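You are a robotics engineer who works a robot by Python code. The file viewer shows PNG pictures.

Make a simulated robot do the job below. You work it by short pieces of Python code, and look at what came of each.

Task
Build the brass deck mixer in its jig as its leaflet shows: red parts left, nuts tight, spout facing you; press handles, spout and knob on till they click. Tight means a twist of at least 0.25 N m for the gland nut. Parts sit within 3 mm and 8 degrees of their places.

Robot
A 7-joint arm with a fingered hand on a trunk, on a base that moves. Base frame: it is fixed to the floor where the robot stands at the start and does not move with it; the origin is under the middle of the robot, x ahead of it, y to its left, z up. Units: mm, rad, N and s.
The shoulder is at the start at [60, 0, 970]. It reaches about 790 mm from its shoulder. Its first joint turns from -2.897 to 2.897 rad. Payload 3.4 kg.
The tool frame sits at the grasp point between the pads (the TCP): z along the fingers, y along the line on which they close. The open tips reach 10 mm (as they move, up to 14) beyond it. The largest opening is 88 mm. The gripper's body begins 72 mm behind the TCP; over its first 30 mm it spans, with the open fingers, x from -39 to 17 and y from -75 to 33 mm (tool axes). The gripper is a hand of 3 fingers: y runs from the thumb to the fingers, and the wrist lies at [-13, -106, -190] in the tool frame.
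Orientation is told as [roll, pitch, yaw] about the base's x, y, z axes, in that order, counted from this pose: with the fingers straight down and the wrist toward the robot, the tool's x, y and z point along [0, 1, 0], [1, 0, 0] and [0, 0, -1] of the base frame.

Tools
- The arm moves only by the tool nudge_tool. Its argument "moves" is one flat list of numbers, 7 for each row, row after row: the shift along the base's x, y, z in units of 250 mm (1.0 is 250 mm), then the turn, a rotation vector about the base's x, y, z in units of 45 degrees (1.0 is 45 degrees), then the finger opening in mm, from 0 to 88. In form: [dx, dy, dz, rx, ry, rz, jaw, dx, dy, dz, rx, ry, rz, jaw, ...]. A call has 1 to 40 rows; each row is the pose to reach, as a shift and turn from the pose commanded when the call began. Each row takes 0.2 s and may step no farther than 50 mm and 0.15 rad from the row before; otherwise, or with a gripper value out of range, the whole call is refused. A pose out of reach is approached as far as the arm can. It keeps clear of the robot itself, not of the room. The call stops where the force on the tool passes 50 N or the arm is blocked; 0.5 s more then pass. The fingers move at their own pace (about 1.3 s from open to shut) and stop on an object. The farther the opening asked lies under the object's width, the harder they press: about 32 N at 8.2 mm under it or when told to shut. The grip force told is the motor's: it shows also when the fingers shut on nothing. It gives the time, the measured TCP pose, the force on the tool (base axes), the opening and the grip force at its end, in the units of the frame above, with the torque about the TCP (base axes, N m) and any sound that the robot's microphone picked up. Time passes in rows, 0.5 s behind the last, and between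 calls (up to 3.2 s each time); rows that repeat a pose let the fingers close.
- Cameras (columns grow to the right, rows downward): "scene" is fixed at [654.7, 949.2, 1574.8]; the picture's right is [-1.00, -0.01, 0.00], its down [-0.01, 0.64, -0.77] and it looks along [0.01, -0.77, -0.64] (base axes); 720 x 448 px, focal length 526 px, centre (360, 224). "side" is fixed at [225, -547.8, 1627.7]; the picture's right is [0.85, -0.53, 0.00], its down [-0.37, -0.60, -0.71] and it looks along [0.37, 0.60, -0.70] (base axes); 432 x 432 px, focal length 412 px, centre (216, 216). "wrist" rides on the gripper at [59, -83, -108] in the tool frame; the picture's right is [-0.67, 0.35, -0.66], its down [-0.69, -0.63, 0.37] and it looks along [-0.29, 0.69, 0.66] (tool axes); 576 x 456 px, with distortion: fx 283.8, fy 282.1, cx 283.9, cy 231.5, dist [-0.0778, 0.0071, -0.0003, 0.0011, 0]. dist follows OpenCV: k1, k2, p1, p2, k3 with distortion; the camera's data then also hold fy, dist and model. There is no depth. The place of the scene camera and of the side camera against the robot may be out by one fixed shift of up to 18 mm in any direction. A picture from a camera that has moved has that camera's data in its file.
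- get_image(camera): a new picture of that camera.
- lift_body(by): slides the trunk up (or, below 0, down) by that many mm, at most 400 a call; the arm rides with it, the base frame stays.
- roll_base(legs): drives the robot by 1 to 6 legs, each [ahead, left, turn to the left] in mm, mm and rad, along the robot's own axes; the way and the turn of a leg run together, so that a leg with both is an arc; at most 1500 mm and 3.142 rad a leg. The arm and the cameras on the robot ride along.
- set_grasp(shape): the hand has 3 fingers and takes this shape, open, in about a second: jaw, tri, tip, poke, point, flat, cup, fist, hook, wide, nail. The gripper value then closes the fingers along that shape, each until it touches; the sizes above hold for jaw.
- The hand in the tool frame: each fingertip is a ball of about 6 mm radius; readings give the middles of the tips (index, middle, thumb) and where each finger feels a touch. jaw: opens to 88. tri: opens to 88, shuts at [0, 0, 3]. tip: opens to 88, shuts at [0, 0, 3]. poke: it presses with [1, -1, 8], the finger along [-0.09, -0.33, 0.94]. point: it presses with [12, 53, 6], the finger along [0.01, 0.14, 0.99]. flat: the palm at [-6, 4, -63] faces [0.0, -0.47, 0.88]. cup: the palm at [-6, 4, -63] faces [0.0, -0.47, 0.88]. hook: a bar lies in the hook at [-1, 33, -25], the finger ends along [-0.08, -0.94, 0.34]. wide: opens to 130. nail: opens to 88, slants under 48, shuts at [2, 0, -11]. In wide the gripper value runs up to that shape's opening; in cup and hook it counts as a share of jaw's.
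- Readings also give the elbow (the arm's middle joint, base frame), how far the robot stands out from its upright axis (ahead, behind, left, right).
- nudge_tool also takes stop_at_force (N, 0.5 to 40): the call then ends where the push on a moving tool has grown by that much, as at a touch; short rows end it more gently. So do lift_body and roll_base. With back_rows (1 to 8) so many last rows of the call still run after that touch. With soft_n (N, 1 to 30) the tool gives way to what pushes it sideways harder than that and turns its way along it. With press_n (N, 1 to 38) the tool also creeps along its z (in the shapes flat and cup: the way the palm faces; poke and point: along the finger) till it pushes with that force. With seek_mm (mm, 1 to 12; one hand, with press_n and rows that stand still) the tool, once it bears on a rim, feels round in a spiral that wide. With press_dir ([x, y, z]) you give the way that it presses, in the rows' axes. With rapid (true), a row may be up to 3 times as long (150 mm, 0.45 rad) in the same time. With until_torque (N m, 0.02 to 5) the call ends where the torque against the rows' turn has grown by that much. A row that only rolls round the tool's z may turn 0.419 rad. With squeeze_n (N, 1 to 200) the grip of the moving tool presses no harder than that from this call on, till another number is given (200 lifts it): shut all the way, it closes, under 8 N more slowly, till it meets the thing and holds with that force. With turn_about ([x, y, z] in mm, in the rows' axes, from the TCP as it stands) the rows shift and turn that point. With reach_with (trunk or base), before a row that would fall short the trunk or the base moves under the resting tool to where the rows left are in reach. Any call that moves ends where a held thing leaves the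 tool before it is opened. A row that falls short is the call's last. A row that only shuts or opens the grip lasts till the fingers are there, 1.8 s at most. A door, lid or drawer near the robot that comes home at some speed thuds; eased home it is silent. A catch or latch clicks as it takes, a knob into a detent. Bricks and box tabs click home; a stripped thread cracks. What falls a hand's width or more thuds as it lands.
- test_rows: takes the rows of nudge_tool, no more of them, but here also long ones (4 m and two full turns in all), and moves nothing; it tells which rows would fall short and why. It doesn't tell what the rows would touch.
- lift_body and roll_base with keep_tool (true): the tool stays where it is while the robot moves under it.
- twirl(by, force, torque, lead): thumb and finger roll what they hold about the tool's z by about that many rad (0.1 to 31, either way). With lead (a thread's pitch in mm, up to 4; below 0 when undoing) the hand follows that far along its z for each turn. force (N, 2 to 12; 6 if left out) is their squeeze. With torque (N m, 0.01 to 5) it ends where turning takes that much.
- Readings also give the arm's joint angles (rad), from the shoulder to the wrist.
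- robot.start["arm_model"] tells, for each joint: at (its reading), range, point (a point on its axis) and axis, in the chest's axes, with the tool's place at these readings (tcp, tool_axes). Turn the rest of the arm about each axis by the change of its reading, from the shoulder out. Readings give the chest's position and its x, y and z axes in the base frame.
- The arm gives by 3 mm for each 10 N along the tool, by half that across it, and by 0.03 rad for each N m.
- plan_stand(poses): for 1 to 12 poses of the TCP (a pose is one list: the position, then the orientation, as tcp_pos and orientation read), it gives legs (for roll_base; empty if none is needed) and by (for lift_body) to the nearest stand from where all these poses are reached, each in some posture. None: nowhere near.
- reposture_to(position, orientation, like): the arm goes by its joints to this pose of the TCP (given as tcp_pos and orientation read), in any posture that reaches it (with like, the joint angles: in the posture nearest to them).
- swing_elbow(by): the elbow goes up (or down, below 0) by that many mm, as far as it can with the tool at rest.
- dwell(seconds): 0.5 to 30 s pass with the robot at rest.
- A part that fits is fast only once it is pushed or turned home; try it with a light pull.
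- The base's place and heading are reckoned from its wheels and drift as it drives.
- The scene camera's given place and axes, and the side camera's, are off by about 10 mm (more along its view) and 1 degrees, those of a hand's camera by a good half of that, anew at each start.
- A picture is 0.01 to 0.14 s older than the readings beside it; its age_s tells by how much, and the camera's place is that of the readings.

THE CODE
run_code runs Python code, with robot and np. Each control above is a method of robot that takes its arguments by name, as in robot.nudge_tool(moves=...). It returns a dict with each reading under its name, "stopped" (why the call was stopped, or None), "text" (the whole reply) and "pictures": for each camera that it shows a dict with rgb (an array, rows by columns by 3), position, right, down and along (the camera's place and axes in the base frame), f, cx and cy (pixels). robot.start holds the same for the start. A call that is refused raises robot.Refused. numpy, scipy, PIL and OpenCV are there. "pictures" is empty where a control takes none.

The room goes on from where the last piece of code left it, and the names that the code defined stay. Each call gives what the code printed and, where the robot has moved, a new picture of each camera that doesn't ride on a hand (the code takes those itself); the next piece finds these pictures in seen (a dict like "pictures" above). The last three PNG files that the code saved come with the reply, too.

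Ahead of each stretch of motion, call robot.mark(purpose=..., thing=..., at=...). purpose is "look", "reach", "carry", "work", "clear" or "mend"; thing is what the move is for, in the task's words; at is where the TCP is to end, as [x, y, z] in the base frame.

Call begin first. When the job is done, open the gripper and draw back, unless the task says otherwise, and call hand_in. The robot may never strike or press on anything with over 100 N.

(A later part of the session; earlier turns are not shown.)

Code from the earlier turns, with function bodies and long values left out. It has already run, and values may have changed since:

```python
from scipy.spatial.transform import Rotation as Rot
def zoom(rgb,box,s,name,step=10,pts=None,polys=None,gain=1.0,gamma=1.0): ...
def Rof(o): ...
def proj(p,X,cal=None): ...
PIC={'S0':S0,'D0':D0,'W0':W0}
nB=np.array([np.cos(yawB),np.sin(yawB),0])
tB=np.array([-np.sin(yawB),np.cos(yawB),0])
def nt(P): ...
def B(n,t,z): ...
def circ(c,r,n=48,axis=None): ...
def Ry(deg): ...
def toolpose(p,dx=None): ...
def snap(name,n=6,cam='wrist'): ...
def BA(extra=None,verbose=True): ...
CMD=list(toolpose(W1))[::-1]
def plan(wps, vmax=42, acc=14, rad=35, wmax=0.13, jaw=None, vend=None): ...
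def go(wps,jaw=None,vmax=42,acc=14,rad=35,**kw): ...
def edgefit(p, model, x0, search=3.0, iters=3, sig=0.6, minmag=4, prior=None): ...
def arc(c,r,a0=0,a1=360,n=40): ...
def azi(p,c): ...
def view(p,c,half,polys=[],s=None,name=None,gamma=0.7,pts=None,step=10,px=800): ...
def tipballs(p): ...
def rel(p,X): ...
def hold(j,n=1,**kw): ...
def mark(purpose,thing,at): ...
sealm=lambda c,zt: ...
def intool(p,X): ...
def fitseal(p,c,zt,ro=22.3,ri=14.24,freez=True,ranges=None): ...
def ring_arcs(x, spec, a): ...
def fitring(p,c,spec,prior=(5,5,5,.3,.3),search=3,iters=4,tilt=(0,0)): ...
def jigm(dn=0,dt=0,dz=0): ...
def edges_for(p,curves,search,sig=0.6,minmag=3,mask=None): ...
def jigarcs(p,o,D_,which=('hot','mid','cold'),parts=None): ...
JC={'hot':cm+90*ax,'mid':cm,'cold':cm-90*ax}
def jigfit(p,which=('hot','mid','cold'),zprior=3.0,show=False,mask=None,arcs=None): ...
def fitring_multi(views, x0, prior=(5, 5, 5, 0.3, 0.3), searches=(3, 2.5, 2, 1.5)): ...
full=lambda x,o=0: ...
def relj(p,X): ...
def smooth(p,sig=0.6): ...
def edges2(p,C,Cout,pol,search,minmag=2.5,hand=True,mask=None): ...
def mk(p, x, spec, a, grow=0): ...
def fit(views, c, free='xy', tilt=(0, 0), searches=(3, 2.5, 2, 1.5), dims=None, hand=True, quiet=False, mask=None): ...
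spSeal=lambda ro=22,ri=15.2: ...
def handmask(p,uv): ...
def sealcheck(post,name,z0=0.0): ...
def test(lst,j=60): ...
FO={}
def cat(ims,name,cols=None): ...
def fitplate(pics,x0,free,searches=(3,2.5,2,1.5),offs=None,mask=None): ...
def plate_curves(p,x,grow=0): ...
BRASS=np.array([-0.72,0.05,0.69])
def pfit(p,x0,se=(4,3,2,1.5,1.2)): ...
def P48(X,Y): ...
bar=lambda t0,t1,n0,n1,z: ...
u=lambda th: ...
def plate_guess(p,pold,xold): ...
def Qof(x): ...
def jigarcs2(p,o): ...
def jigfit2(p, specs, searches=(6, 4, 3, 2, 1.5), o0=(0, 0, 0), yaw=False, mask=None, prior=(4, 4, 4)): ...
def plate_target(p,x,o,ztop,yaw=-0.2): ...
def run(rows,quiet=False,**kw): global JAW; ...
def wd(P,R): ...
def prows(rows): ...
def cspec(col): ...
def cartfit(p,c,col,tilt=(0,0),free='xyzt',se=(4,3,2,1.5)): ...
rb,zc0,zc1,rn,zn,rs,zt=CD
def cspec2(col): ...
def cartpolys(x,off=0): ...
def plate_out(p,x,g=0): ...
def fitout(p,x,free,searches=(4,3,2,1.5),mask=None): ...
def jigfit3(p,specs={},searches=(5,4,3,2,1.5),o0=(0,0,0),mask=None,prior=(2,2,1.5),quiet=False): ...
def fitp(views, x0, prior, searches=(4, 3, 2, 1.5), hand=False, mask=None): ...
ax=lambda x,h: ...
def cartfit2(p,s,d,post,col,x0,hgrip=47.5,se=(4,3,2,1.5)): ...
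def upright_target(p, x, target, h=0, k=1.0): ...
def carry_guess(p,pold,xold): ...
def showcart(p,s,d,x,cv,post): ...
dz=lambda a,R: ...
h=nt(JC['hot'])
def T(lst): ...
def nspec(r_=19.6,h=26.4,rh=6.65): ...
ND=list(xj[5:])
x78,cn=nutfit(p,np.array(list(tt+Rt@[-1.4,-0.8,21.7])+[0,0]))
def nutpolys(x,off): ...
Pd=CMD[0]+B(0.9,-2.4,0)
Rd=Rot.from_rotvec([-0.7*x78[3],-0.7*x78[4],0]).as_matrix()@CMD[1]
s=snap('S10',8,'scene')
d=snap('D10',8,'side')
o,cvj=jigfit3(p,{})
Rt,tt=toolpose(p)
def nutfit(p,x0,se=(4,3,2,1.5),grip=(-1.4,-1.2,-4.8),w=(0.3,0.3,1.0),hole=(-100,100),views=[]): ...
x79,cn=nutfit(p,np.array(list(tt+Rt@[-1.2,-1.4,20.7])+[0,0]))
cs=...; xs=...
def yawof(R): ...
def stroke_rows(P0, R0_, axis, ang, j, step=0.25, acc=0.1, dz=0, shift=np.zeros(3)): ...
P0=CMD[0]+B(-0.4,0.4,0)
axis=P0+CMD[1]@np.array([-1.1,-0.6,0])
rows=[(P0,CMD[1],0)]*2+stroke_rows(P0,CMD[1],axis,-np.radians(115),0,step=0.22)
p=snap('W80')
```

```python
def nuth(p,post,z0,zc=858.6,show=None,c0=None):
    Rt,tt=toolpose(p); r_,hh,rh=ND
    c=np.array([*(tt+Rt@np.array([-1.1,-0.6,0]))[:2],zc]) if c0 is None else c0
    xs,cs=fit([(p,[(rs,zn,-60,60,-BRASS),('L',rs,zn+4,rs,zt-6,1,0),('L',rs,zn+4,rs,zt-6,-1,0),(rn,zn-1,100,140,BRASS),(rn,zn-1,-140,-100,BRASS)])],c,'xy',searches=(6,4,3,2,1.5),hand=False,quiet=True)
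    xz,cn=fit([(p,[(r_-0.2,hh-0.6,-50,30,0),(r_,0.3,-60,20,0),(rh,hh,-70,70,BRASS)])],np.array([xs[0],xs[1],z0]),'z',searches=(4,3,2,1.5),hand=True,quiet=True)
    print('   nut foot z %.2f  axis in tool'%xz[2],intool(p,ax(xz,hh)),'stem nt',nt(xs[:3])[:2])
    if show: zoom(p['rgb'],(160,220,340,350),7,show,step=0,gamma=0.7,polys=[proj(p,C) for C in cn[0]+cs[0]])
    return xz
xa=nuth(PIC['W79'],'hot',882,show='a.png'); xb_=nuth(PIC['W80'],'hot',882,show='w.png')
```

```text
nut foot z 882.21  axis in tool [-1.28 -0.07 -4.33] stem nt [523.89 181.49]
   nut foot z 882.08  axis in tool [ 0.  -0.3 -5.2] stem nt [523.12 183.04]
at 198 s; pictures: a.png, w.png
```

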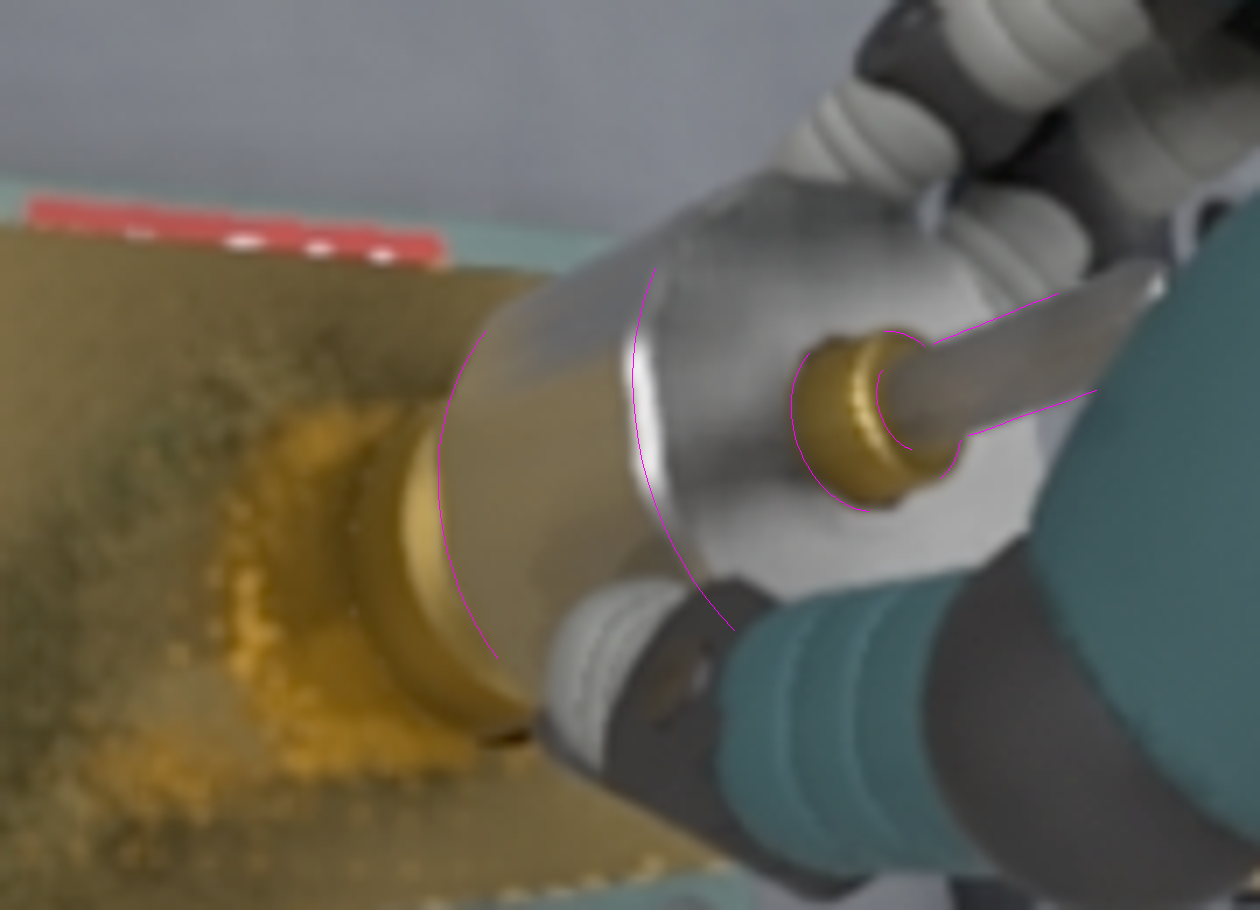

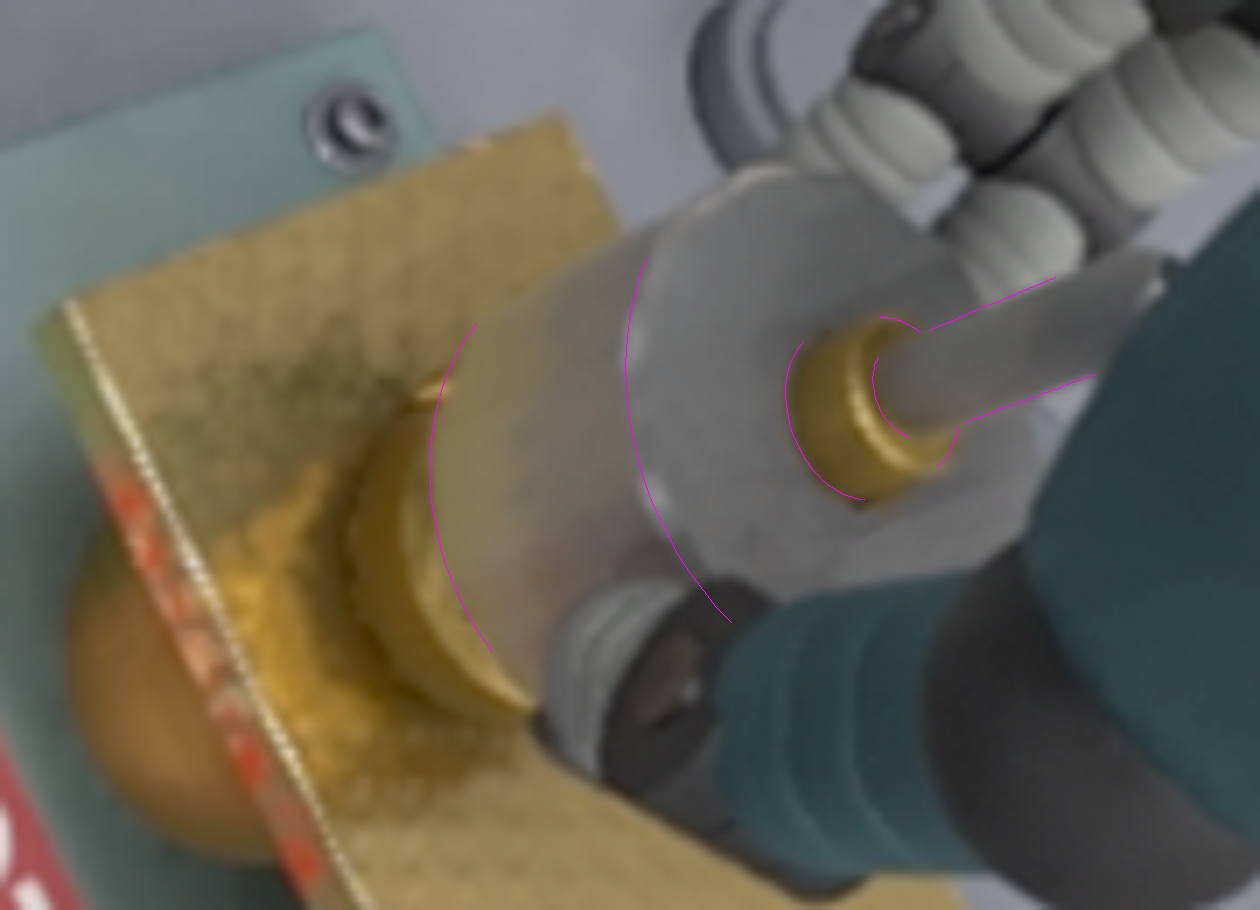

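```python
AXT=np.array([-0.8,-0.6,0])
def back(to,j=50,shift=np.zeros(3),sq=10,ngrip=3):
    P0=CMD[0].copy(); R_=CMD[1]; axis=P0+R_@AXT; ang=np.radians(((to-yawof(R_))+360)%360)
    rows=[(P0,R_,j)]+stroke_rows(P0,R_,axis,ang,j,step=0.36,acc=0.16,shift=shift)
    rows+=[(rows[-1][0],rows[-1][1],0)]*ngrip
    return run(rows,squeeze_n=sq)
def turn(to,dz=0,step=0.24,tq=0.15,**kw):
    P0=CMD[0].copy(); R_=CMD[1]; axis=P0+R_@AXT; ang=-np.radians(((yawof(R_)-to)+360)%360)
    rows=stroke_rows(P0,R_,axis,ang,0,step=step,acc=0.12,dz=dz)
    r=run(rows,until_torque=tq,**kw)
    if r['stopped']: CMD[1]=Rot.from_euler('z',np.radians(yawof(Rof(r['orientation']))-yawof(R_))).as_matrix()@R_
    return r
r=back(162,shift=B(0,0.3,-0.5))
p=snap('W81',4); x=nuth(p,'hot',882,show='a.png')
r=turn(22,press_n=4)
p=snap('W82',4); x=nuth(p,'hot',882,show='w.png')
```

```text
t=203.0 pos=[545.3  86.1 900.7] nt=[521.7 180.6] ori=[  0.6   0.  162.2] F=[-1.1, 0.0, 0.3] T=[-0.02, 0.02, -0.03] gap=32.5 ff=6.7 tips [[4.7, 21.9, 3.4], [-10.0, 20.9, 3.1], [-0.2, -26.5, 3.6]] | mean force: [-1.04, 0.39, 0.26] ; touch: [[4.2, 17.3, 3.2], [-6.5, 16.9, 3.0], [0.0, -21.5, 3.1]] ; joints allow a turn about the tool's z of: [2.793, -0.349] | stopped: None
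   cmd nt [522.67 181.74 902.5 ] err [-1.17 -0.95 -1.8 ] rows 13 q [-0.178, 0.283, -0.248, 1.599, 0.312, 1.868, -2.733] chest z 909.7
   nut foot z 881.40  axis in tool [-0.91 -1.17 -6.39] stem nt [523.34 181.65]
t=206.1 pos=[548.5  87.7 899.2] nt=[524.5 182.7] ori=[ 0.6 -0.3 22.4] F=[1.2, 1.7, 3.3] T=[0.0, -0.02, 0.03] gap=32.5 ff=10.0 tips [[5.1, 20.9, 3.5], [-8.5, 21.3, 4.1], [0.1, -24.7, 1.9]] | touch: [[4.3, 17.3, 3.7], [-7.6, 17.6, 4.8], [0.1, -20.8, 2.0]] ; joints allow a turn about the tool's z of: [0.349, -2.793] | stopped: None
   cmd nt [524.55 182.74 899.2 ] err [0. 0. 0.] rows 12 q [0.175, -0.497, 0.093, 2.391, 0.379, 0.648, -0.517] chest z 909.8
   nut foot z 881.39  axis in tool [ 0.11 -0.53 -8.45] stem nt [523.34 182.27]
at 206 s; pictures: scene, side, a.png, w.png
```

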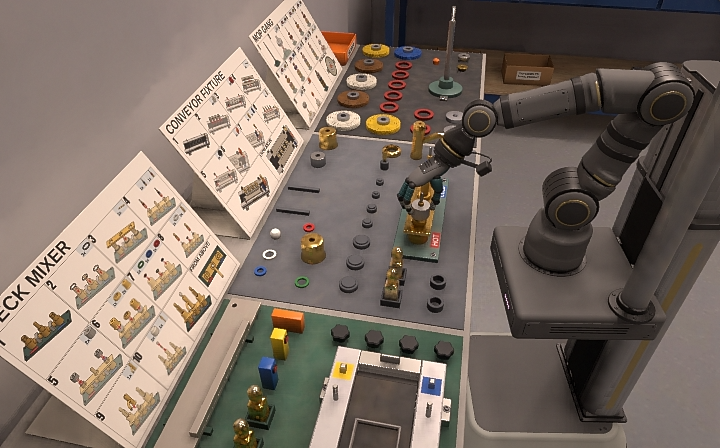

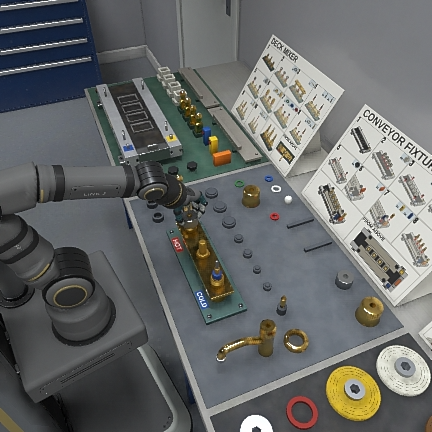

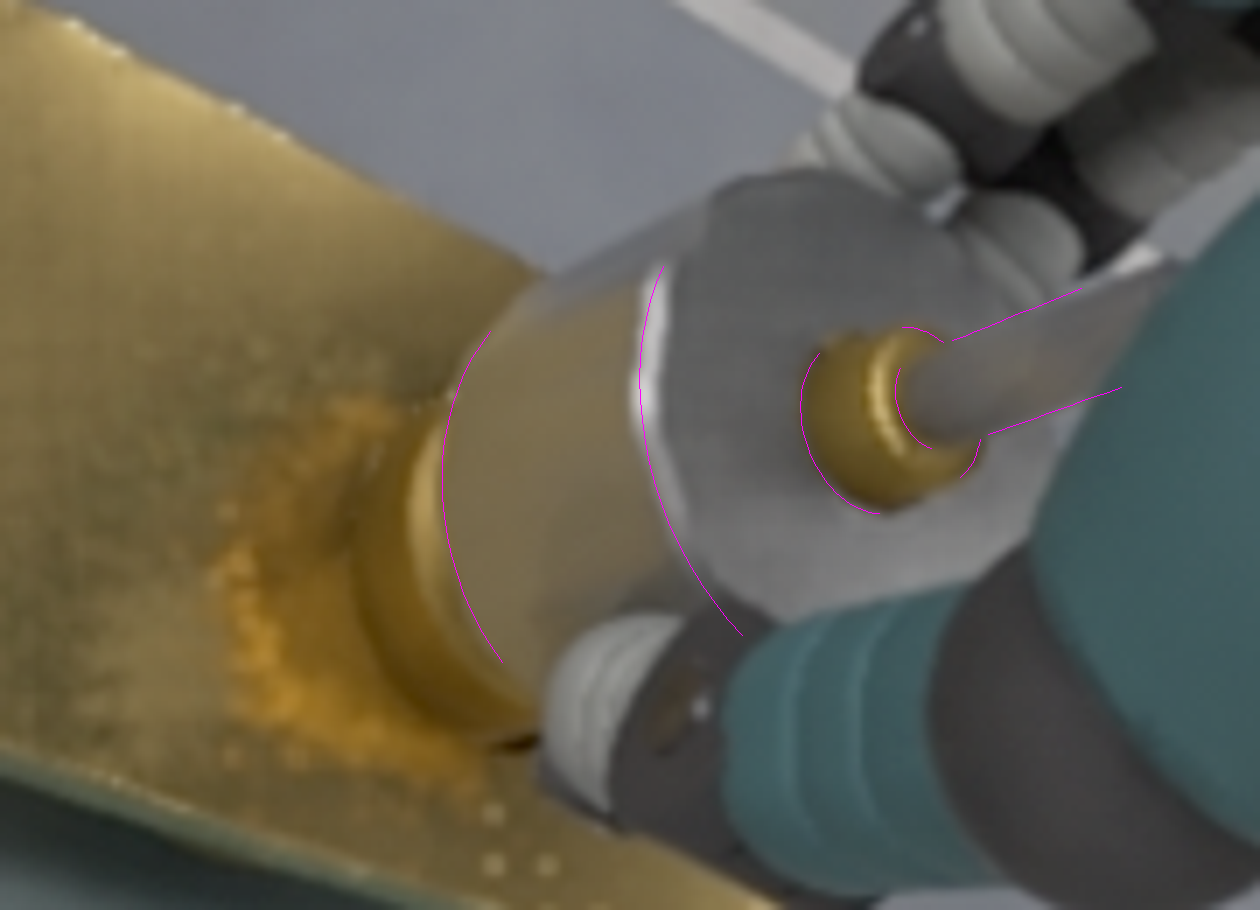

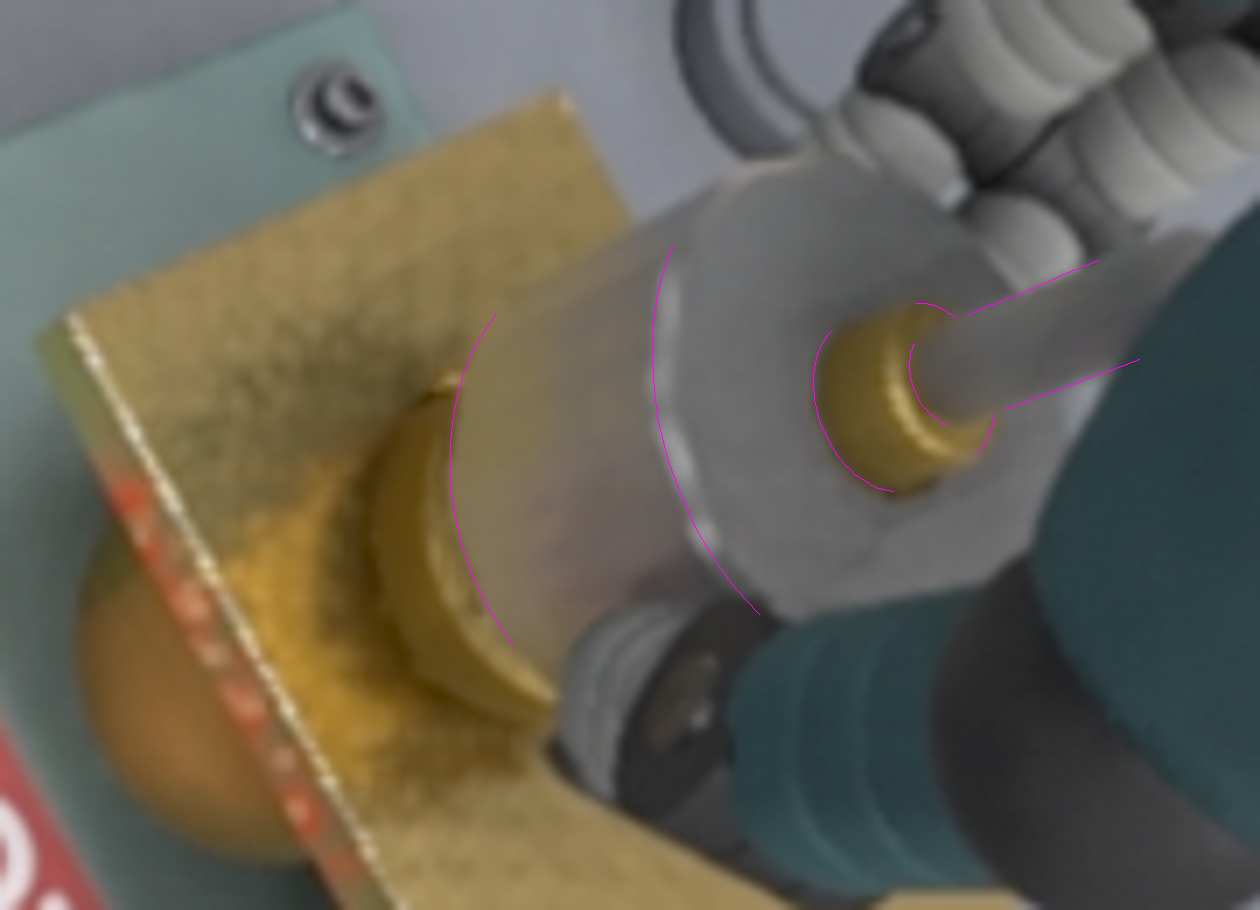

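```python
zf=881.4
def cycles(n,post,hi,lo,up=0.4,dz=-0.75,tq=0.15):
    global zf
    for i in range(n):
        r=back(hi,shift=np.array([0,0,up]),ngrip=2)
        if r['stopped'] or 'out of reach' in r['text']: return r
        r=turn(lo,dz=dz,tq=tq,step=0.27)
        p=snap('tmp',3); x=nuth(p,post,zf-0.7,show='w.png'); zf=x[2]
        if r['stopped'] or 'out of reach' in r['text'] or 'sound' in r['text']: return r
    return r
r=cycles(3,'hot',170,15,up=0.6)
```

```text
t=211.2 pos=[546.4  85.2 898.1] nt=[522.9 179.9] ori=[  0.8  -0.1 170.1] F=[0.1, 0.1, -0.2] T=[0.0, -0.07, -0.02] gap=33.8 ff=7.4 tips [[5.5, 21.0, 3.3], [-10.3, 20.8, 3.1], [-0.2, -26.2, 1.6]] | mean force: [-0.13, -0.07, -0.08] ; touch: [[4.6, 17.8, 2.5], [-7.6, 16.7, 2.9], [-1.0, -20.6, 1.8]] ; joints allow a turn about the tool's z of: [2.967, -0.175] | stopped: None
   cmd nt [523.56 181.09 899.8 ] err [-0.84 -1.05 -1.7 ] rows 12 q [-0.23, 0.304, -0.278, 1.583, 0.258, 1.89, -2.843] chest z 909.7
t=214.2 pos=[547.6  87.3 897.5] nt=[523.7 182.2] ori=[ 0.7 -0.1 15.1] F=[1.5, 0.5, 0.7] T=[0.01, 0.01, 0.05] gap=33.7 ff=10.2 tips [[4.9, 21.6, 2.0], [-9.5, 21.8, 3.0], [-0.4, -24.0, 2.2]] | touch: [[4.2, 18.1, 3.2], [-7.6, 18.4, 3.1], [0.0, -20.3, 2.2]] ; joints allow a turn about the tool's z of: [0.349, -2.967] | stopped: None
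   cmd nt [524.66 182.7  899.05] err [-1.01 -0.34 -1.55] rows 12 q [0.223, -0.52, 0.176, 2.407, 0.298, 0.621, -0.305] chest z 909.7
   nut foot z 880.77  axis in tool [-0.32  0.23 -8.89] stem nt [524.15 182.49]
t=219.7 pos=[545.7  86.4 898.9] nt=[522. 181.] ori=[  0.6   0.  170.4] F=[-0.3, 0.0, -0.1] T=[0.0, -0.01, 0.01] gap=31.6 ff=8.3 tips [[5.0, 21.6, 3.2], [-10.2, 21.3, 3.3], [-0.3, -25.2, 2.8]] | mean force: [-0.79, 0.76, -0.09] ; touch: [[3.7, 18.1, 3.4], [-7.8, 17.1, 4.3], [0.0, -21.0, 3.3]] ; joints allow a turn about the tool's z of: [2.967, -0.175] | stopped: None
   cmd nt [523.56 181.09 899.65] err [-1.54  0.15 -0.75] rows 13 q [-0.272, 0.307, -0.328, 1.585, 0.267, 1.892, -2.862] chest z 909.7
t=222.8 pos=[549.   87.2 897.2] nt=[525.1 182.3] ori=[ 0.4 -0.2 15.2] F=[0.2, 2.9, 0.5] T=[0.01, 0.0, 0.05] gap=33.1 ff=9.8 tips [[5.9, 23.0, 3.1], [-9.7, 21.0, 4.1], [2.5, -24.5, 2.4]] | touch: [[4.9, 17.8, 2.7], [-8.0, 17.3, 3.8], [1.6, -20.8, 2.6]] ; joints allow a turn about the tool's z of: [0.349, -2.967] | stopped: None
   cmd nt [524.66 182.7  898.9 ] err [ 0.39 -0.44 -1.7 ] rows 12 q [0.192, -0.515, 0.15, 2.407, 0.272, 0.614, -0.291] chest z 909.7
   nut foot z 880.37  axis in tool [ 1.14 -0.99 -9.8 ] stem nt [523.73 183.43]
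t=227.7 pos=[547.9  85.  897.1] nt=[524.4 180. ] ori=[  0.6   0.  170.4] F=[-0.8, -0.6, -0.6] T=[0.03, -0.01, 0.01] gap=32.5 ff=6.7 tips [[5.2, 22.1, 4.0], [-9.0, 21.9, 3.8], [0.3, -25.1, 3.2]] | mean force: [-0.03, -0.42, 0.0] ; touch: [[4.2, 18.1, 4.0], [-8.5, 17.8, 2.2], [-0.3, -21.1, 3.0]] ; joints allow a turn about the tool's z of: [3.142, -0.175] | stopped: None
   cmd nt [523.56 181.09 899.5 ] err [ 0.66 -1.25 -2.4 ] rows 13 q [-0.314, 0.316, -0.377, 1.581, 0.278, 1.895, -2.873] chest z 909.7
t=230.8 pos=[548.5  86.  897.8] nt=[524.8 181.1] ori=[ 0.7 -0.1 15.1] F=[3.6, -0.9, 0.0] T=[0.01, -0.02, 0.07] gap=33.5 ff=10.1 tips [[5.6, 21.6, 3.5], [-9.0, 21.9, 3.8], [1.6, -23.7, 1.4]] | touch: [[4.4, 19.2, 2.7], [-6.6, 18.6, 3.8], [-0.2, -20.0, 2.1]] ; joints allow a turn about the tool's z of: [0.349, -2.967] | stopped: None
   cmd nt [524.66 182.7  898.75] err [-0.11 -1.64 -0.95] rows 12 q [0.166, -0.517, 0.131, 2.409, 0.253, 0.614, -0.271] chest z 909.7
   nut foot z 879.59  axis in tool [ 0.31  0.48 -8.36] stem nt [524.83 182.91]
at 231 s; pictures: scene, side, w.png
```

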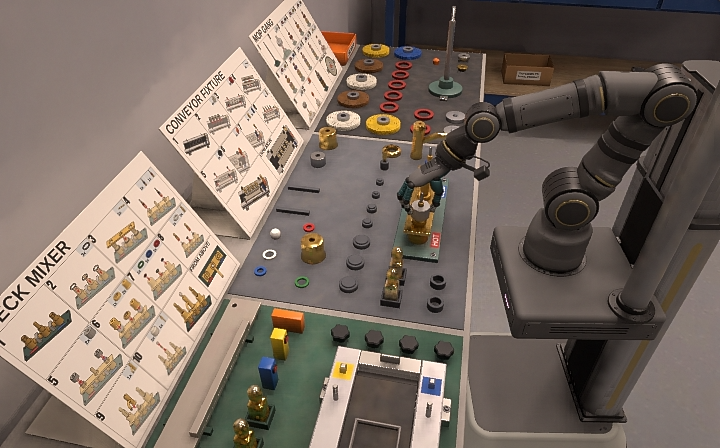

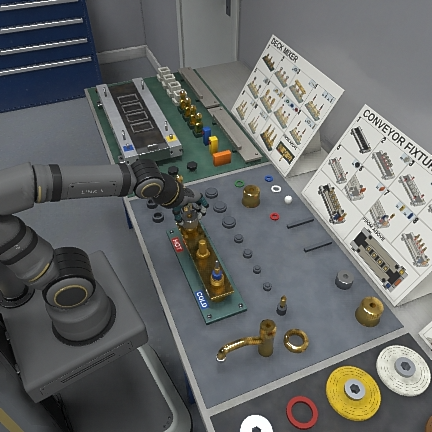

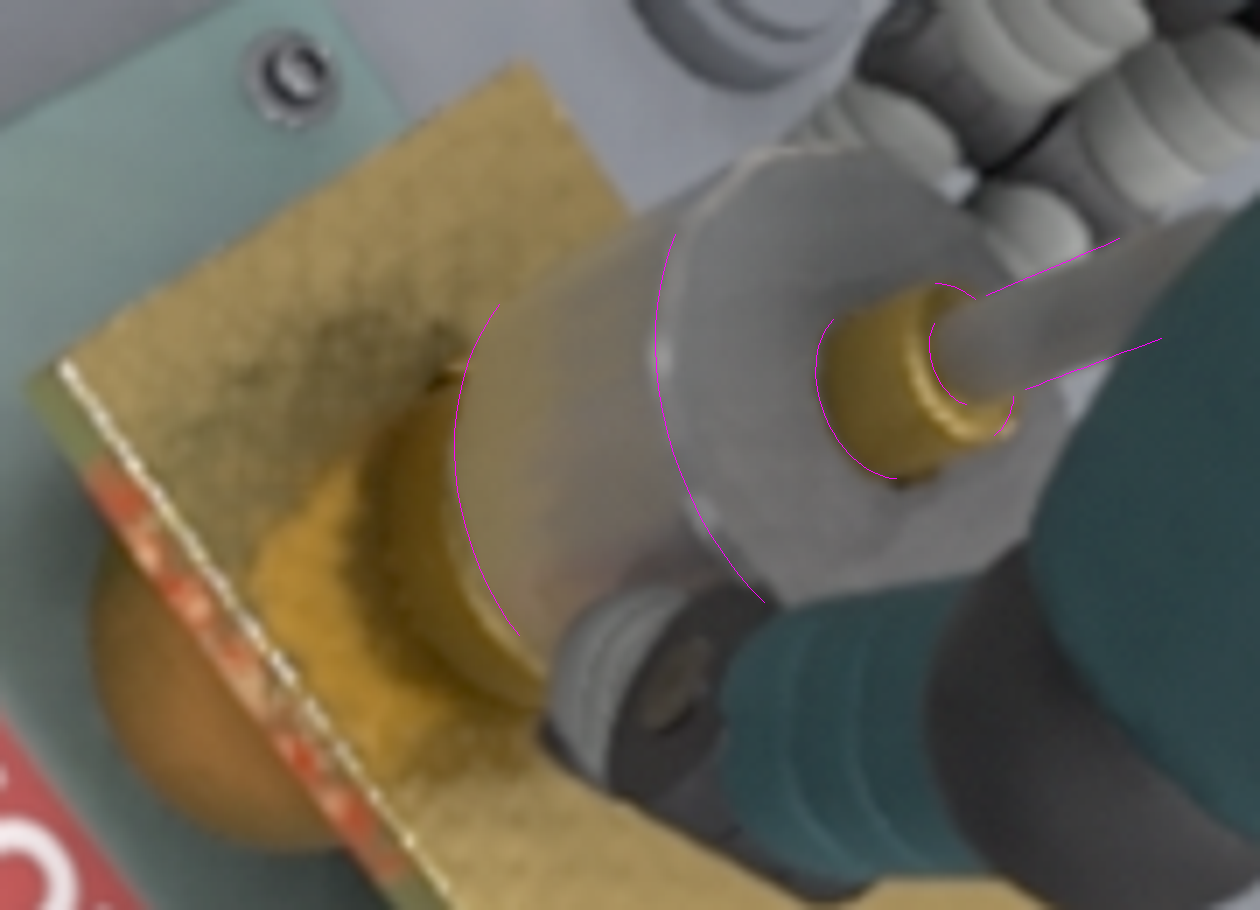

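```python
r=cycles(5,'hot',168,15,up=0.25,dz=-0.65)
```

```text
t=235.5 pos=[545.4  85.3 896.9] nt=[521.9 179.8] ori=[  0.4   0.1 168.1] F=[-1.5, 0.9, -0.2] T=[-0.03, 0.0, 0.0] gap=34.3 ff=6.9 tips [[5.4, 20.9, 2.8], [-9.8, 21.1, 3.7], [-0.3, -26.4, 1.7]] | mean force: [-1.37, 0.82, 0.13] ; touch: [[4.4, 17.2, 2.3], [-8.2, 16.7, 2.9], [0.1, -21.0, 2.7]] ; joints allow a turn about the tool's z of: [3.142, -0.175] | stopped: None
   cmd nt [523.54 181.11 899.  ] err [-1.82 -0.98 -2.1 ] rows 12 q [-0.353, 0.312, -0.438, 1.593, 0.307, 1.888, -2.857] chest z 909.7
t=238.7 pos=[548.9  88.8 896.5] nt=[524.7 183.9] ori=[ 0.9 -0.1 14.9] F=[1.6, 0.9, 0.5] T=[-0.02, 0.0, 0.03] gap=32.8 ff=10.2 tips [[6.1, 22.0, 3.3], [-9.8, 21.9, 3.0], [1.3, -25.4, 1.8]] | touch: [[4.2, 17.8, 3.1], [-8.3, 18.3, 3.6], [1.2, -19.0, 1.4]] ; joints allow a turn about the tool's z of: [0.349, -2.793] | stopped: None
   cmd nt [524.66 182.7  898.35] err [ 0.29  1.16 -1.85] rows 12 q [0.138, -0.511, 0.11, 2.409, 0.23, 0.609, -0.248] chest z 909.7
   nut foot z 879.05  axis in tool [ 0.11 -0.29 -8.45] stem nt [523.9  183.14]
t=243.4 pos=[546.6  85.2 896.4] nt=[523.1 179.9] ori=[  0.4   0.1 168.4] F=[-0.9, 0.9, 0.7] T=[-0.02, -0.04, -0.01] gap=31.9 ff=7.4 tips [[4.2, 22.7, 4.2], [-8.9, 20.6, 3.6], [1.7, -25.0, 3.1]] | mean force: [0.1, -0.06, -0.22] ; touch: [[4.5, 18.1, 3.8], [-7.0, 16.7, 3.5], [0.4, -21.2, 2.8]] ; joints allow a turn about the tool's z of: [3.142, -0.175] | stopped: None
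   cmd nt [523.54 181.11 898.6 ] err [-0.62 -1.08 -2.2 ] rows 12 q [-0.387, 0.321, -0.476, 1.592, 0.314, 1.89, -2.869] chest z 909.7
t=246.4 pos=[547.7  87.3 894.5] nt=[523.8 182.2] ori=[ 0.8 -0.1 15.2] F=[1.2, -0.8, 0.3] T=[0.02, -0.02, 0.04] gap=32.3 ff=9.6 tips [[4.2, 22.7, 4.2], [-10.0, 22.2, 2.5], [0.6, -25.1, 2.2]] | touch: [[3.5, 19.3, 4.1], [-8.0, 18.1, 4.2], [-0.5, -20.3, 2.3]] ; joints allow a turn about the tool's z of: [0.524, -2.793] | stopped: None
   cmd nt [524.66 182.7  897.95] err [-0.91 -0.34 -3.45] rows 12 q [0.115, -0.51, 0.091, 2.41, 0.213, 0.607, -0.237] chest z 909.7
   nut foot z 878.47  axis in tool [ 0.65 -0.47 -9.39] stem nt [522.79 183.03]
t=251.0 pos=[546.5  84.8 896.3] nt=[523.1 179.5] ori=[  0.6   0.1 168.5] F=[-0.5, 0.7, -0.7] T=[-0.02, 0.01, 0.04] gap=33.6 ff=10.5 tips [[4.9, 22.0, 2.5], [-9.9, 22.2, 2.9], [-0.3, -25.2, 2.5]] | mean force: [-0.89, 0.36, 0.03] ; touch: [[3.9, 18.2, 2.7], [-8.1, 17.8, 2.9], [0.2, -21.0, 1.7]] ; joints allow a turn about the tool's z of: [3.142, -0.175] | stopped: None
   cmd nt [523.54 181.11 898.2 ] err [-0.72 -1.48 -1.9 ] rows 12 q [-0.415, 0.326, -0.515, 1.593, 0.318, 1.892, -2.883] chest z 909.7
t=254.1 pos=[549.1  87.2 894.6] nt=[525.2 182.4] ori=[ 0.9  0.1 15. ] F=[1.3, 4.2, 0.0] T=[0.02, 0.02, 0.06] gap=32.5 ff=9.9 tips [[4.7, 21.2, 4.1], [-9.1, 22.0, 2.2], [-0.3, -25.2, 2.5]] | touch: [[4.4, 17.9, 2.9], [-8.2, 18.3, 3.0], [1.4, -20.5, 2.9]] ; joints allow a turn about the tool's z of: [0.524, -2.793] | stopped: None
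   cmd nt [524.66 182.7  897.55] err [ 0.49 -0.44 -2.95] rows 12 q [0.099, -0.506, 0.08, 2.409, 0.192, 0.604, -0.215] chest z 909.7
   nut foot z 877.80  axis in tool [ 0.1  -0.98 -8.56] stem nt [524.3  182.99]
t=259.6 pos=[546.9  86.5 896.2] nt=[523.2 181.3] ori=[  0.5  -0.1 168. ] F=[-1.3, 2.0, -0.3] T=[0.01, 0.01, -0.04] gap=33.4 ff=7.4 tips [[4.5, 20.7, 3.4], [-9.4, 22.0, 3.3], [-0.5, -25.8, 1.9]] | mean force: [-1.35, 0.81, 0.17] ; touch: [[5.3, 18.0, 3.0], [-7.0, 17.7, 3.6], [0.2, -20.6, 1.9]] ; joints allow a turn about the tool's z of: [3.142, -0.175] | stopped: None
   cmd nt [523.54 181.11 897.8 ] err [-0.32  0.22 -1.6 ] rows 12 q [-0.44, 0.33, -0.545, 1.593, 0.33, 1.895, -2.885] chest z 909.7
t=262.9 pos=[547.8  86.5 895.9] nt=[524.1 181.4] ori=[ 0.5 -0.2 15.3] F=[4.1, -0.3, 2.1] T=[0.0, 0.0, 0.01] gap=32.9 ff=9.8 tips [[5.2, 21.3, 2.6], [-9.4, 22.0, 3.3], [0.8, -24.8, 2.1]] | touch: [[4.3, 19.1, 3.3], [-7.6, 17.5, 3.2], [0.8, -19.5, 1.8]] ; joints allow a turn about the tool's z of: [0.524, -2.793] | stopped: None
   cmd nt [524.66 182.7  897.15] err [-0.81 -1.14 -1.25] rows 12 q [0.082, -0.51, 0.068, 2.412, 0.178, 0.599, -0.209] chest z 909.7
   nut foot z 876.96  axis in tool [ 0.48 -0.16 -7.45] stem nt [523.86 182.13]
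t=268.4 pos=[546.8  84.3 895. ] nt=[523.5 179.1] ori=[  0.6   0.2 168.3] F=[-0.8, 0.6, -0.1] T=[0.03, -0.02, -0.01] gap=32.7 ff=7.7 tips [[5.3, 21.5, 3.1], [-8.7, 20.8, 3.7], [1.1, -26.2, 2.9]] | mean force: [-1.3, 0.94, -0.42] ; touch: [[3.9, 17.0, 3.6], [-7.8, 17.3, 3.4], [0.8, -22.1, 3.1]] ; joints allow a turn about the tool's z of: [3.142, -0.175] | stopped: None
   cmd nt [523.54 181.11 897.4 ] err [-0.42 -1.98 -2.4 ] rows 12 q [-0.464, 0.333, -0.574, 1.599, 0.332, 1.894, -2.894] chest z 909.7
t=271.8 pos=[549.3  88.  893.8] nt=[525.3 183.2] ori=[ 0.8 -0.2 15.7] F=[1.3, 2.7, 0.6] T=[0.0, 0.01, 0.14] gap=33.3 ff=10.0 tips [[6.5, 20.1, 3.2], [-8.9, 20.9, 2.8], [-0.3, -24.8, 2.3]] | touch: [[5.2, 17.1, 3.5], [-7.8, 17.2, 2.8], [-2.2, -21.3, 1.9]] ; joints allow a turn about the tool's z of: [0.524, -2.793] ; stopped in row 12: the torque grew by the amount asked; the commanded pose is now the measured one | stopped: stopped in row 12: the torque grew by the amount asked; the commanded pose is now the measured one
   cmd nt [525.28 183.17 893.8 ] err [0. 0. 0.] rows 12 q [0.058, -0.504, 0.047, 2.412, 0.173, 0.595, -0.208] chest z 909.7
   nut foot z 876.80  axis in tool [-0.48 -1.76 -8.81] stem nt [522.96 182.76]
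at 272 s; pictures: scene, side, w.png
```

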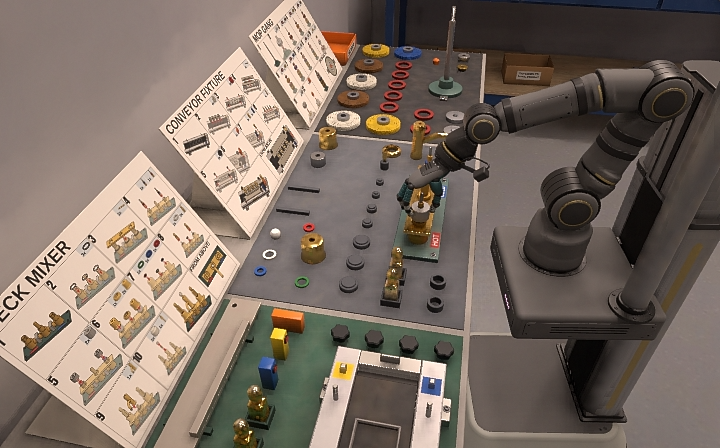

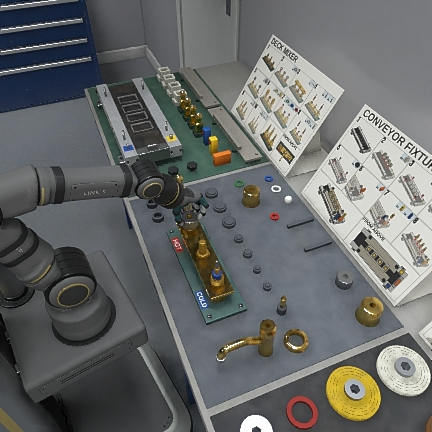

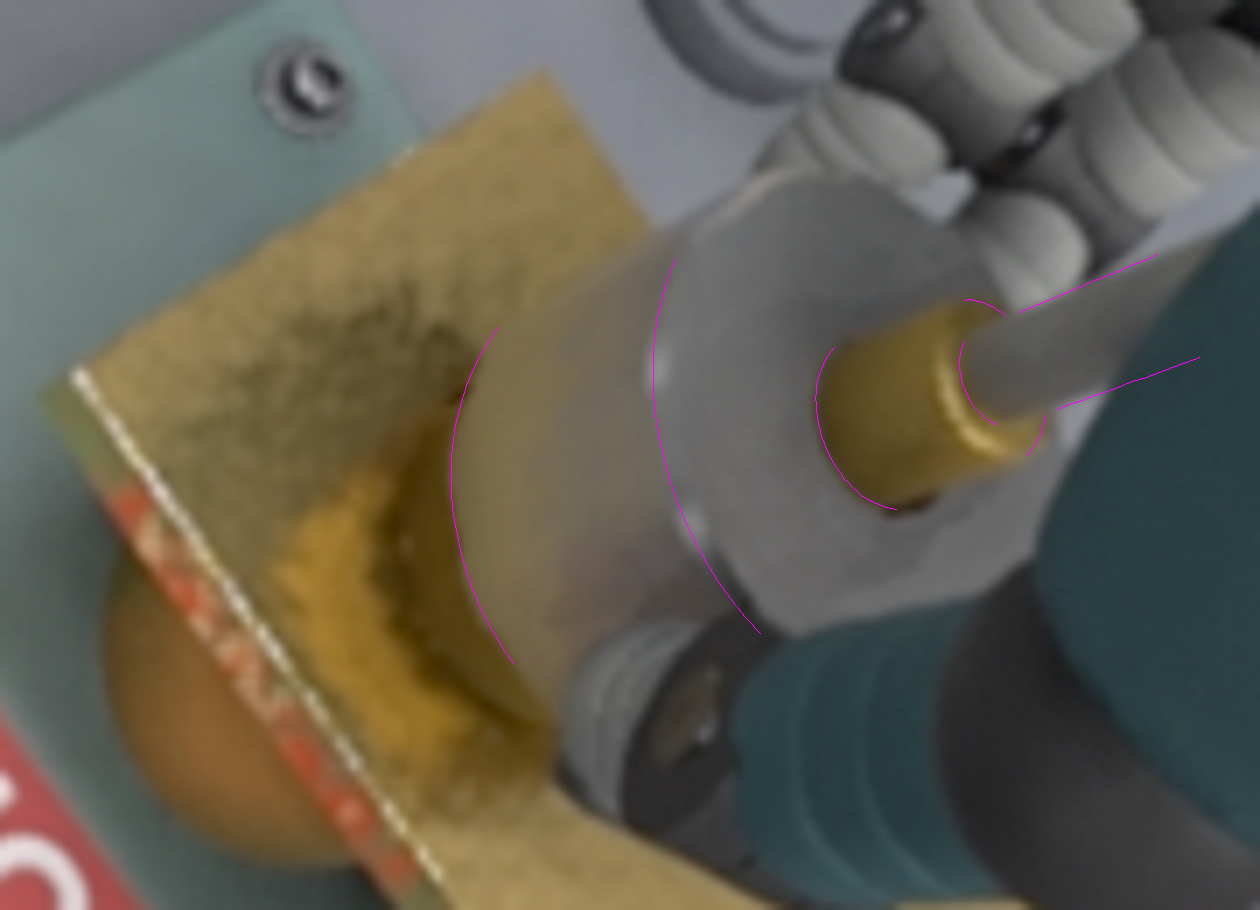

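```python
CMD[0]=B(524.66,182.7,896.6)*0+CMD[0]+B(-0.3,-0.3,1.8)
r=back(85,shift=np.array([0,0,0.5]),sq=20,ngrip=4)
p=snap('W83',4); x=nuth(p,'hot',876.7,show='a.png')
P0=CMD[0].copy(); R_=CMD[1]; axis=P0+R_@AXT
rows=stroke_rows(P0,R_,axis,-np.radians(70),0,step=0.05,acc=0.12,dz=-0.2)
r=run(rows,until_torque=0.33)
if r['stopped']: CMD[1]=Rot.from_euler('z',np.radians(yawof(Rof(r['orientation']))-yawof(R_))).as_matrix()@R_
p=snap('W84',4); x=nuth(p,'hot',876.7,show='w.png')
```

```text
t=276.0 pos=[546.6  87.5 895.4] nt=[522.7 182.2] ori=[ 0.7 -0.1 85. ] F=[-0.5, 1.5, -0.5] T=[-0.01, 0.0, 0.03] gap=29.4 ff=19.8 tips [[4.5, 22.7, 2.9], [-10.1, 20.5, 3.2], [0.1, -24.2, 2.6]] | mean force: [-0.68, 0.21, -0.05] ; touch: [[4.3, 18.8, 3.1], [-8.1, 17.8, 3.1], [-0.4, -20.1, 2.5]] ; joints allow a turn about the tool's z of: [1.92, -1.571] | stopped: None
   cmd nt [523.88 182.61 896.1 ] err [-1.22 -0.19 -0.7 ] rows 10 q [-0.51, -0.133, -0.731, 2.059, 0.597, 1.223, -1.738] chest z 909.7
   nut foot z 876.34  axis in tool [-0.09 -0.02 -6.54] stem nt [522.69 182.81]
t=279.5 pos=[546.9  87.6 895.8] nt=[523.  182.4] ori=[ 0.8 -0.1 64.4] F=[-0.4, -2.2, 1.0] T=[0.03, 0.01, 0.3] gap=28.6 ff=19.9 tips [[5.6, 21.2, 2.7], [-10.1, 20.5, 3.2], [-1.4, -24.2, 2.0]] | touch: [[5.2, 17.3, 2.6], [-9.0, 18.1, 3.9], [-1.5, -21.1, 2.3]] ; joints allow a turn about the tool's z of: [1.571, -1.92] ; stopped in row 9: the torque grew by the amount asked; the commanded pose is now the measured one | stopped: stopped in row 9: the torque grew by the amount asked; the commanded pose is now the measured one
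   cmd nt [522.99 182.36 895.8 ] err [0. 0. 0.] rows 25 q [-0.435, -0.304, -0.604, 2.203, 0.506, 0.96, -1.358] chest z 909.2
   nut foot z 876.30  axis in tool [-0.02 -0.5  -6.69] stem nt [523.03 181.94]
at 280 s; pictures: scene, side, a.png, w.png
```

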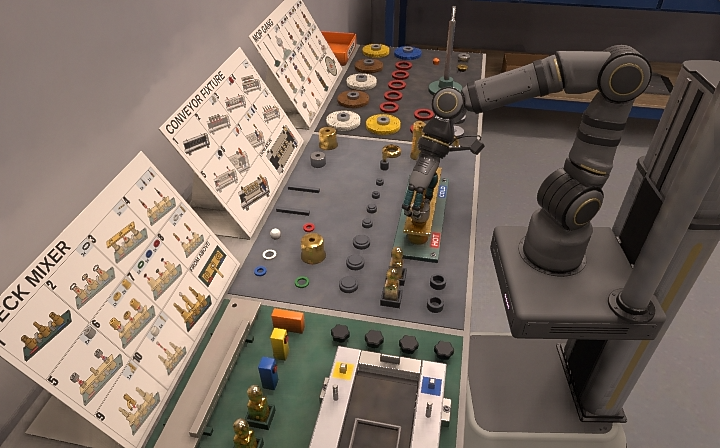

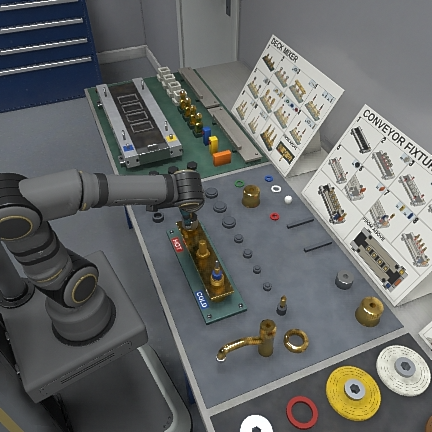

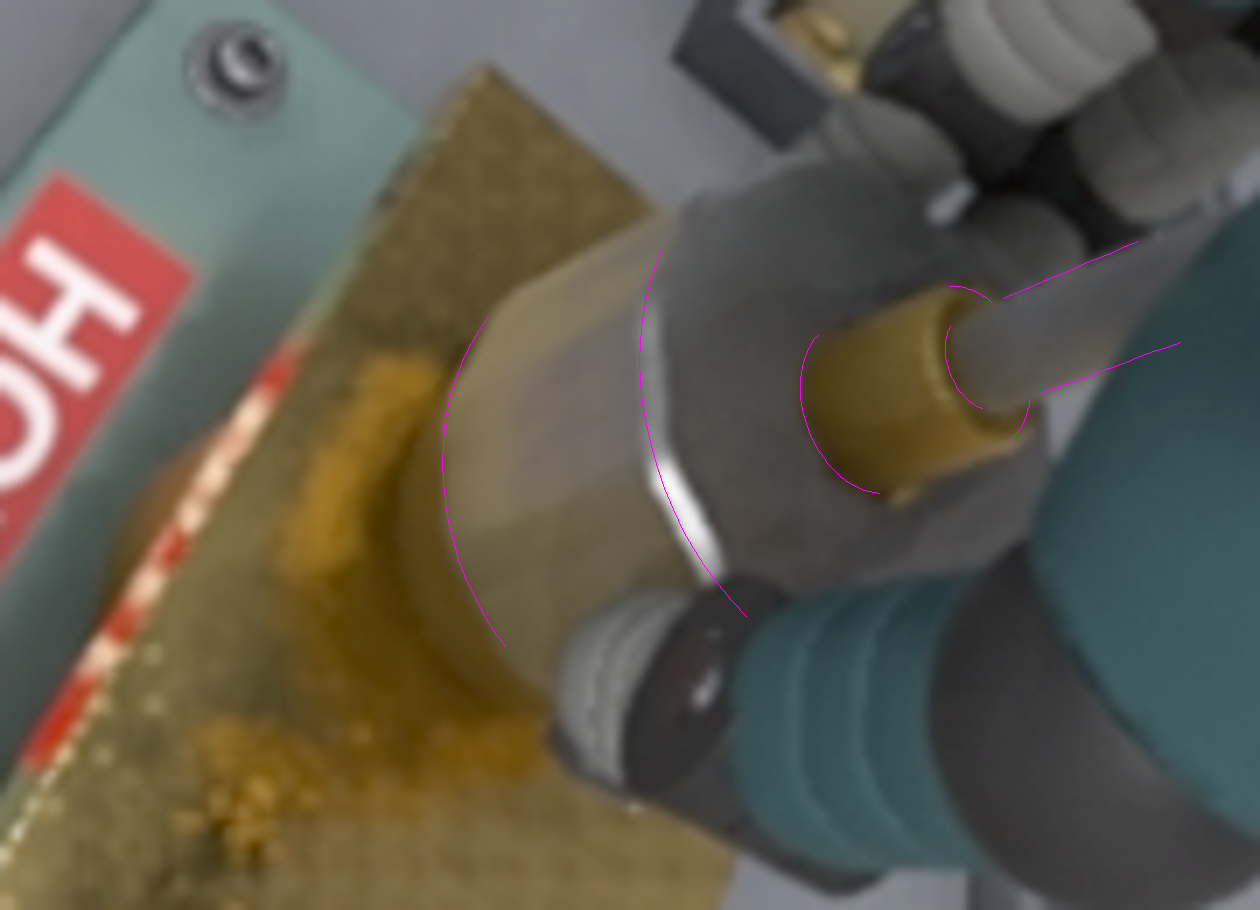

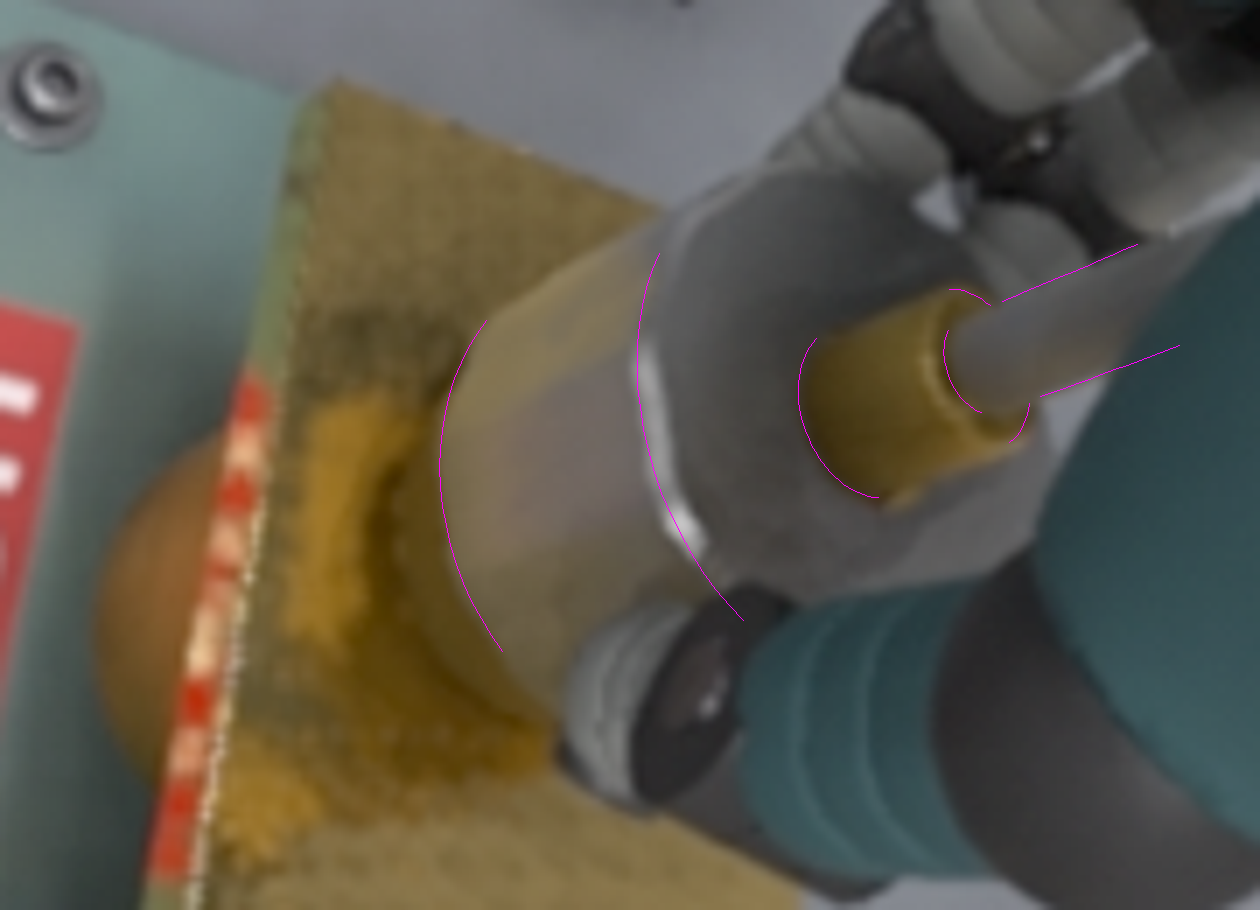

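```python
P0=CMD[0].copy(); R_=CMD[1]; axis=P0+R_@AXT
rows=stroke_rows(P0,R_,axis,-np.radians(9),0,step=0.035,acc=0.12)
r=run(rows,until_torque=0.12)
if r['stopped']: CMD[1]=Rot.from_euler('z',np.radians(yawof(Rof(r['orientation']))-yawof(R_))).as_matrix()@R_
print(r['text'])
p=snap('W85',4); x=nuth(p,'hot',876.7,show='w.png')
```

```text
t=281.3 pos=[546.2  88.9 895.6] nt=[522.1 183.5] ori=[ 0.9 -0.2 55.4] F=[-4.1, 1.1, -0.2] T=[0.01, 0.01, 0.35] gap=28.1 ff=19.2 tips [[5.4, 19.7, 2.6], [-9.5, 21.8, 3.8], [3.1, -23.9, 3.5]] | touch: [[4.7, 17.1, 3.3], [-10.0, 18.0, 4.4], [3.1, -19.8, 2.9]] ; joints allow a turn about the tool's z of: [1.396, -2.094] | stopped: None
   cmd nt [523.13 182.42 895.8 ] err [-0.85  1.26 -0.2 ] rows 5 q [-0.379, -0.365, -0.518, 2.262, 0.454, 0.855, -1.171] chest z 909.2
time_s: 281.3
tcp_pos: [546.2, 88.9, 895.6]
orientation: [0.015, -0.003, 0.79]
wrist_force: [-4.1, 1.1, -0.2]
ft_torque: [0.01, 0.01, 0.35]
finger_gap: 28.1
finger_force: 19.2
shape: jaw
fingertips: [[5.4, 19.7, 2.6], [-9.5, 21.8, 3.8], [3.1, -23.9, 3.5]]
touch: [[4.7, 17.1, 3.3], [-10.0, 18.0, 4.4], [3.1, -19.8, 2.9]]
joint angles: [-0.379, -0.365, -0.518, 2.262, 0.454, 0.855, -1.171]
elbow: [180.6, 22.3, 1163.4]
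joints allow a turn about the tool's z of: [1.396, -2.094]
trunk travel left (down, up): [-383.0, 207.0]
robot x, y, heading: [178.2, 59.8, 0.005]
stands out: [420.0, 267.0, 265.0, 264.0]
chest position: [175.5, 61.1, 909.2]
chest axes: [[1.0, 0.003, 0.0011], [-0.003, 1.0, -0.0006], [-0.0011, 0.0006, 1.0]]
   nut foot z 876.68  axis in tool [-2.22 -1.39 -7.29] stem nt [522.48 181.36]
at 281 s; pictures: scene, side, w.png
```

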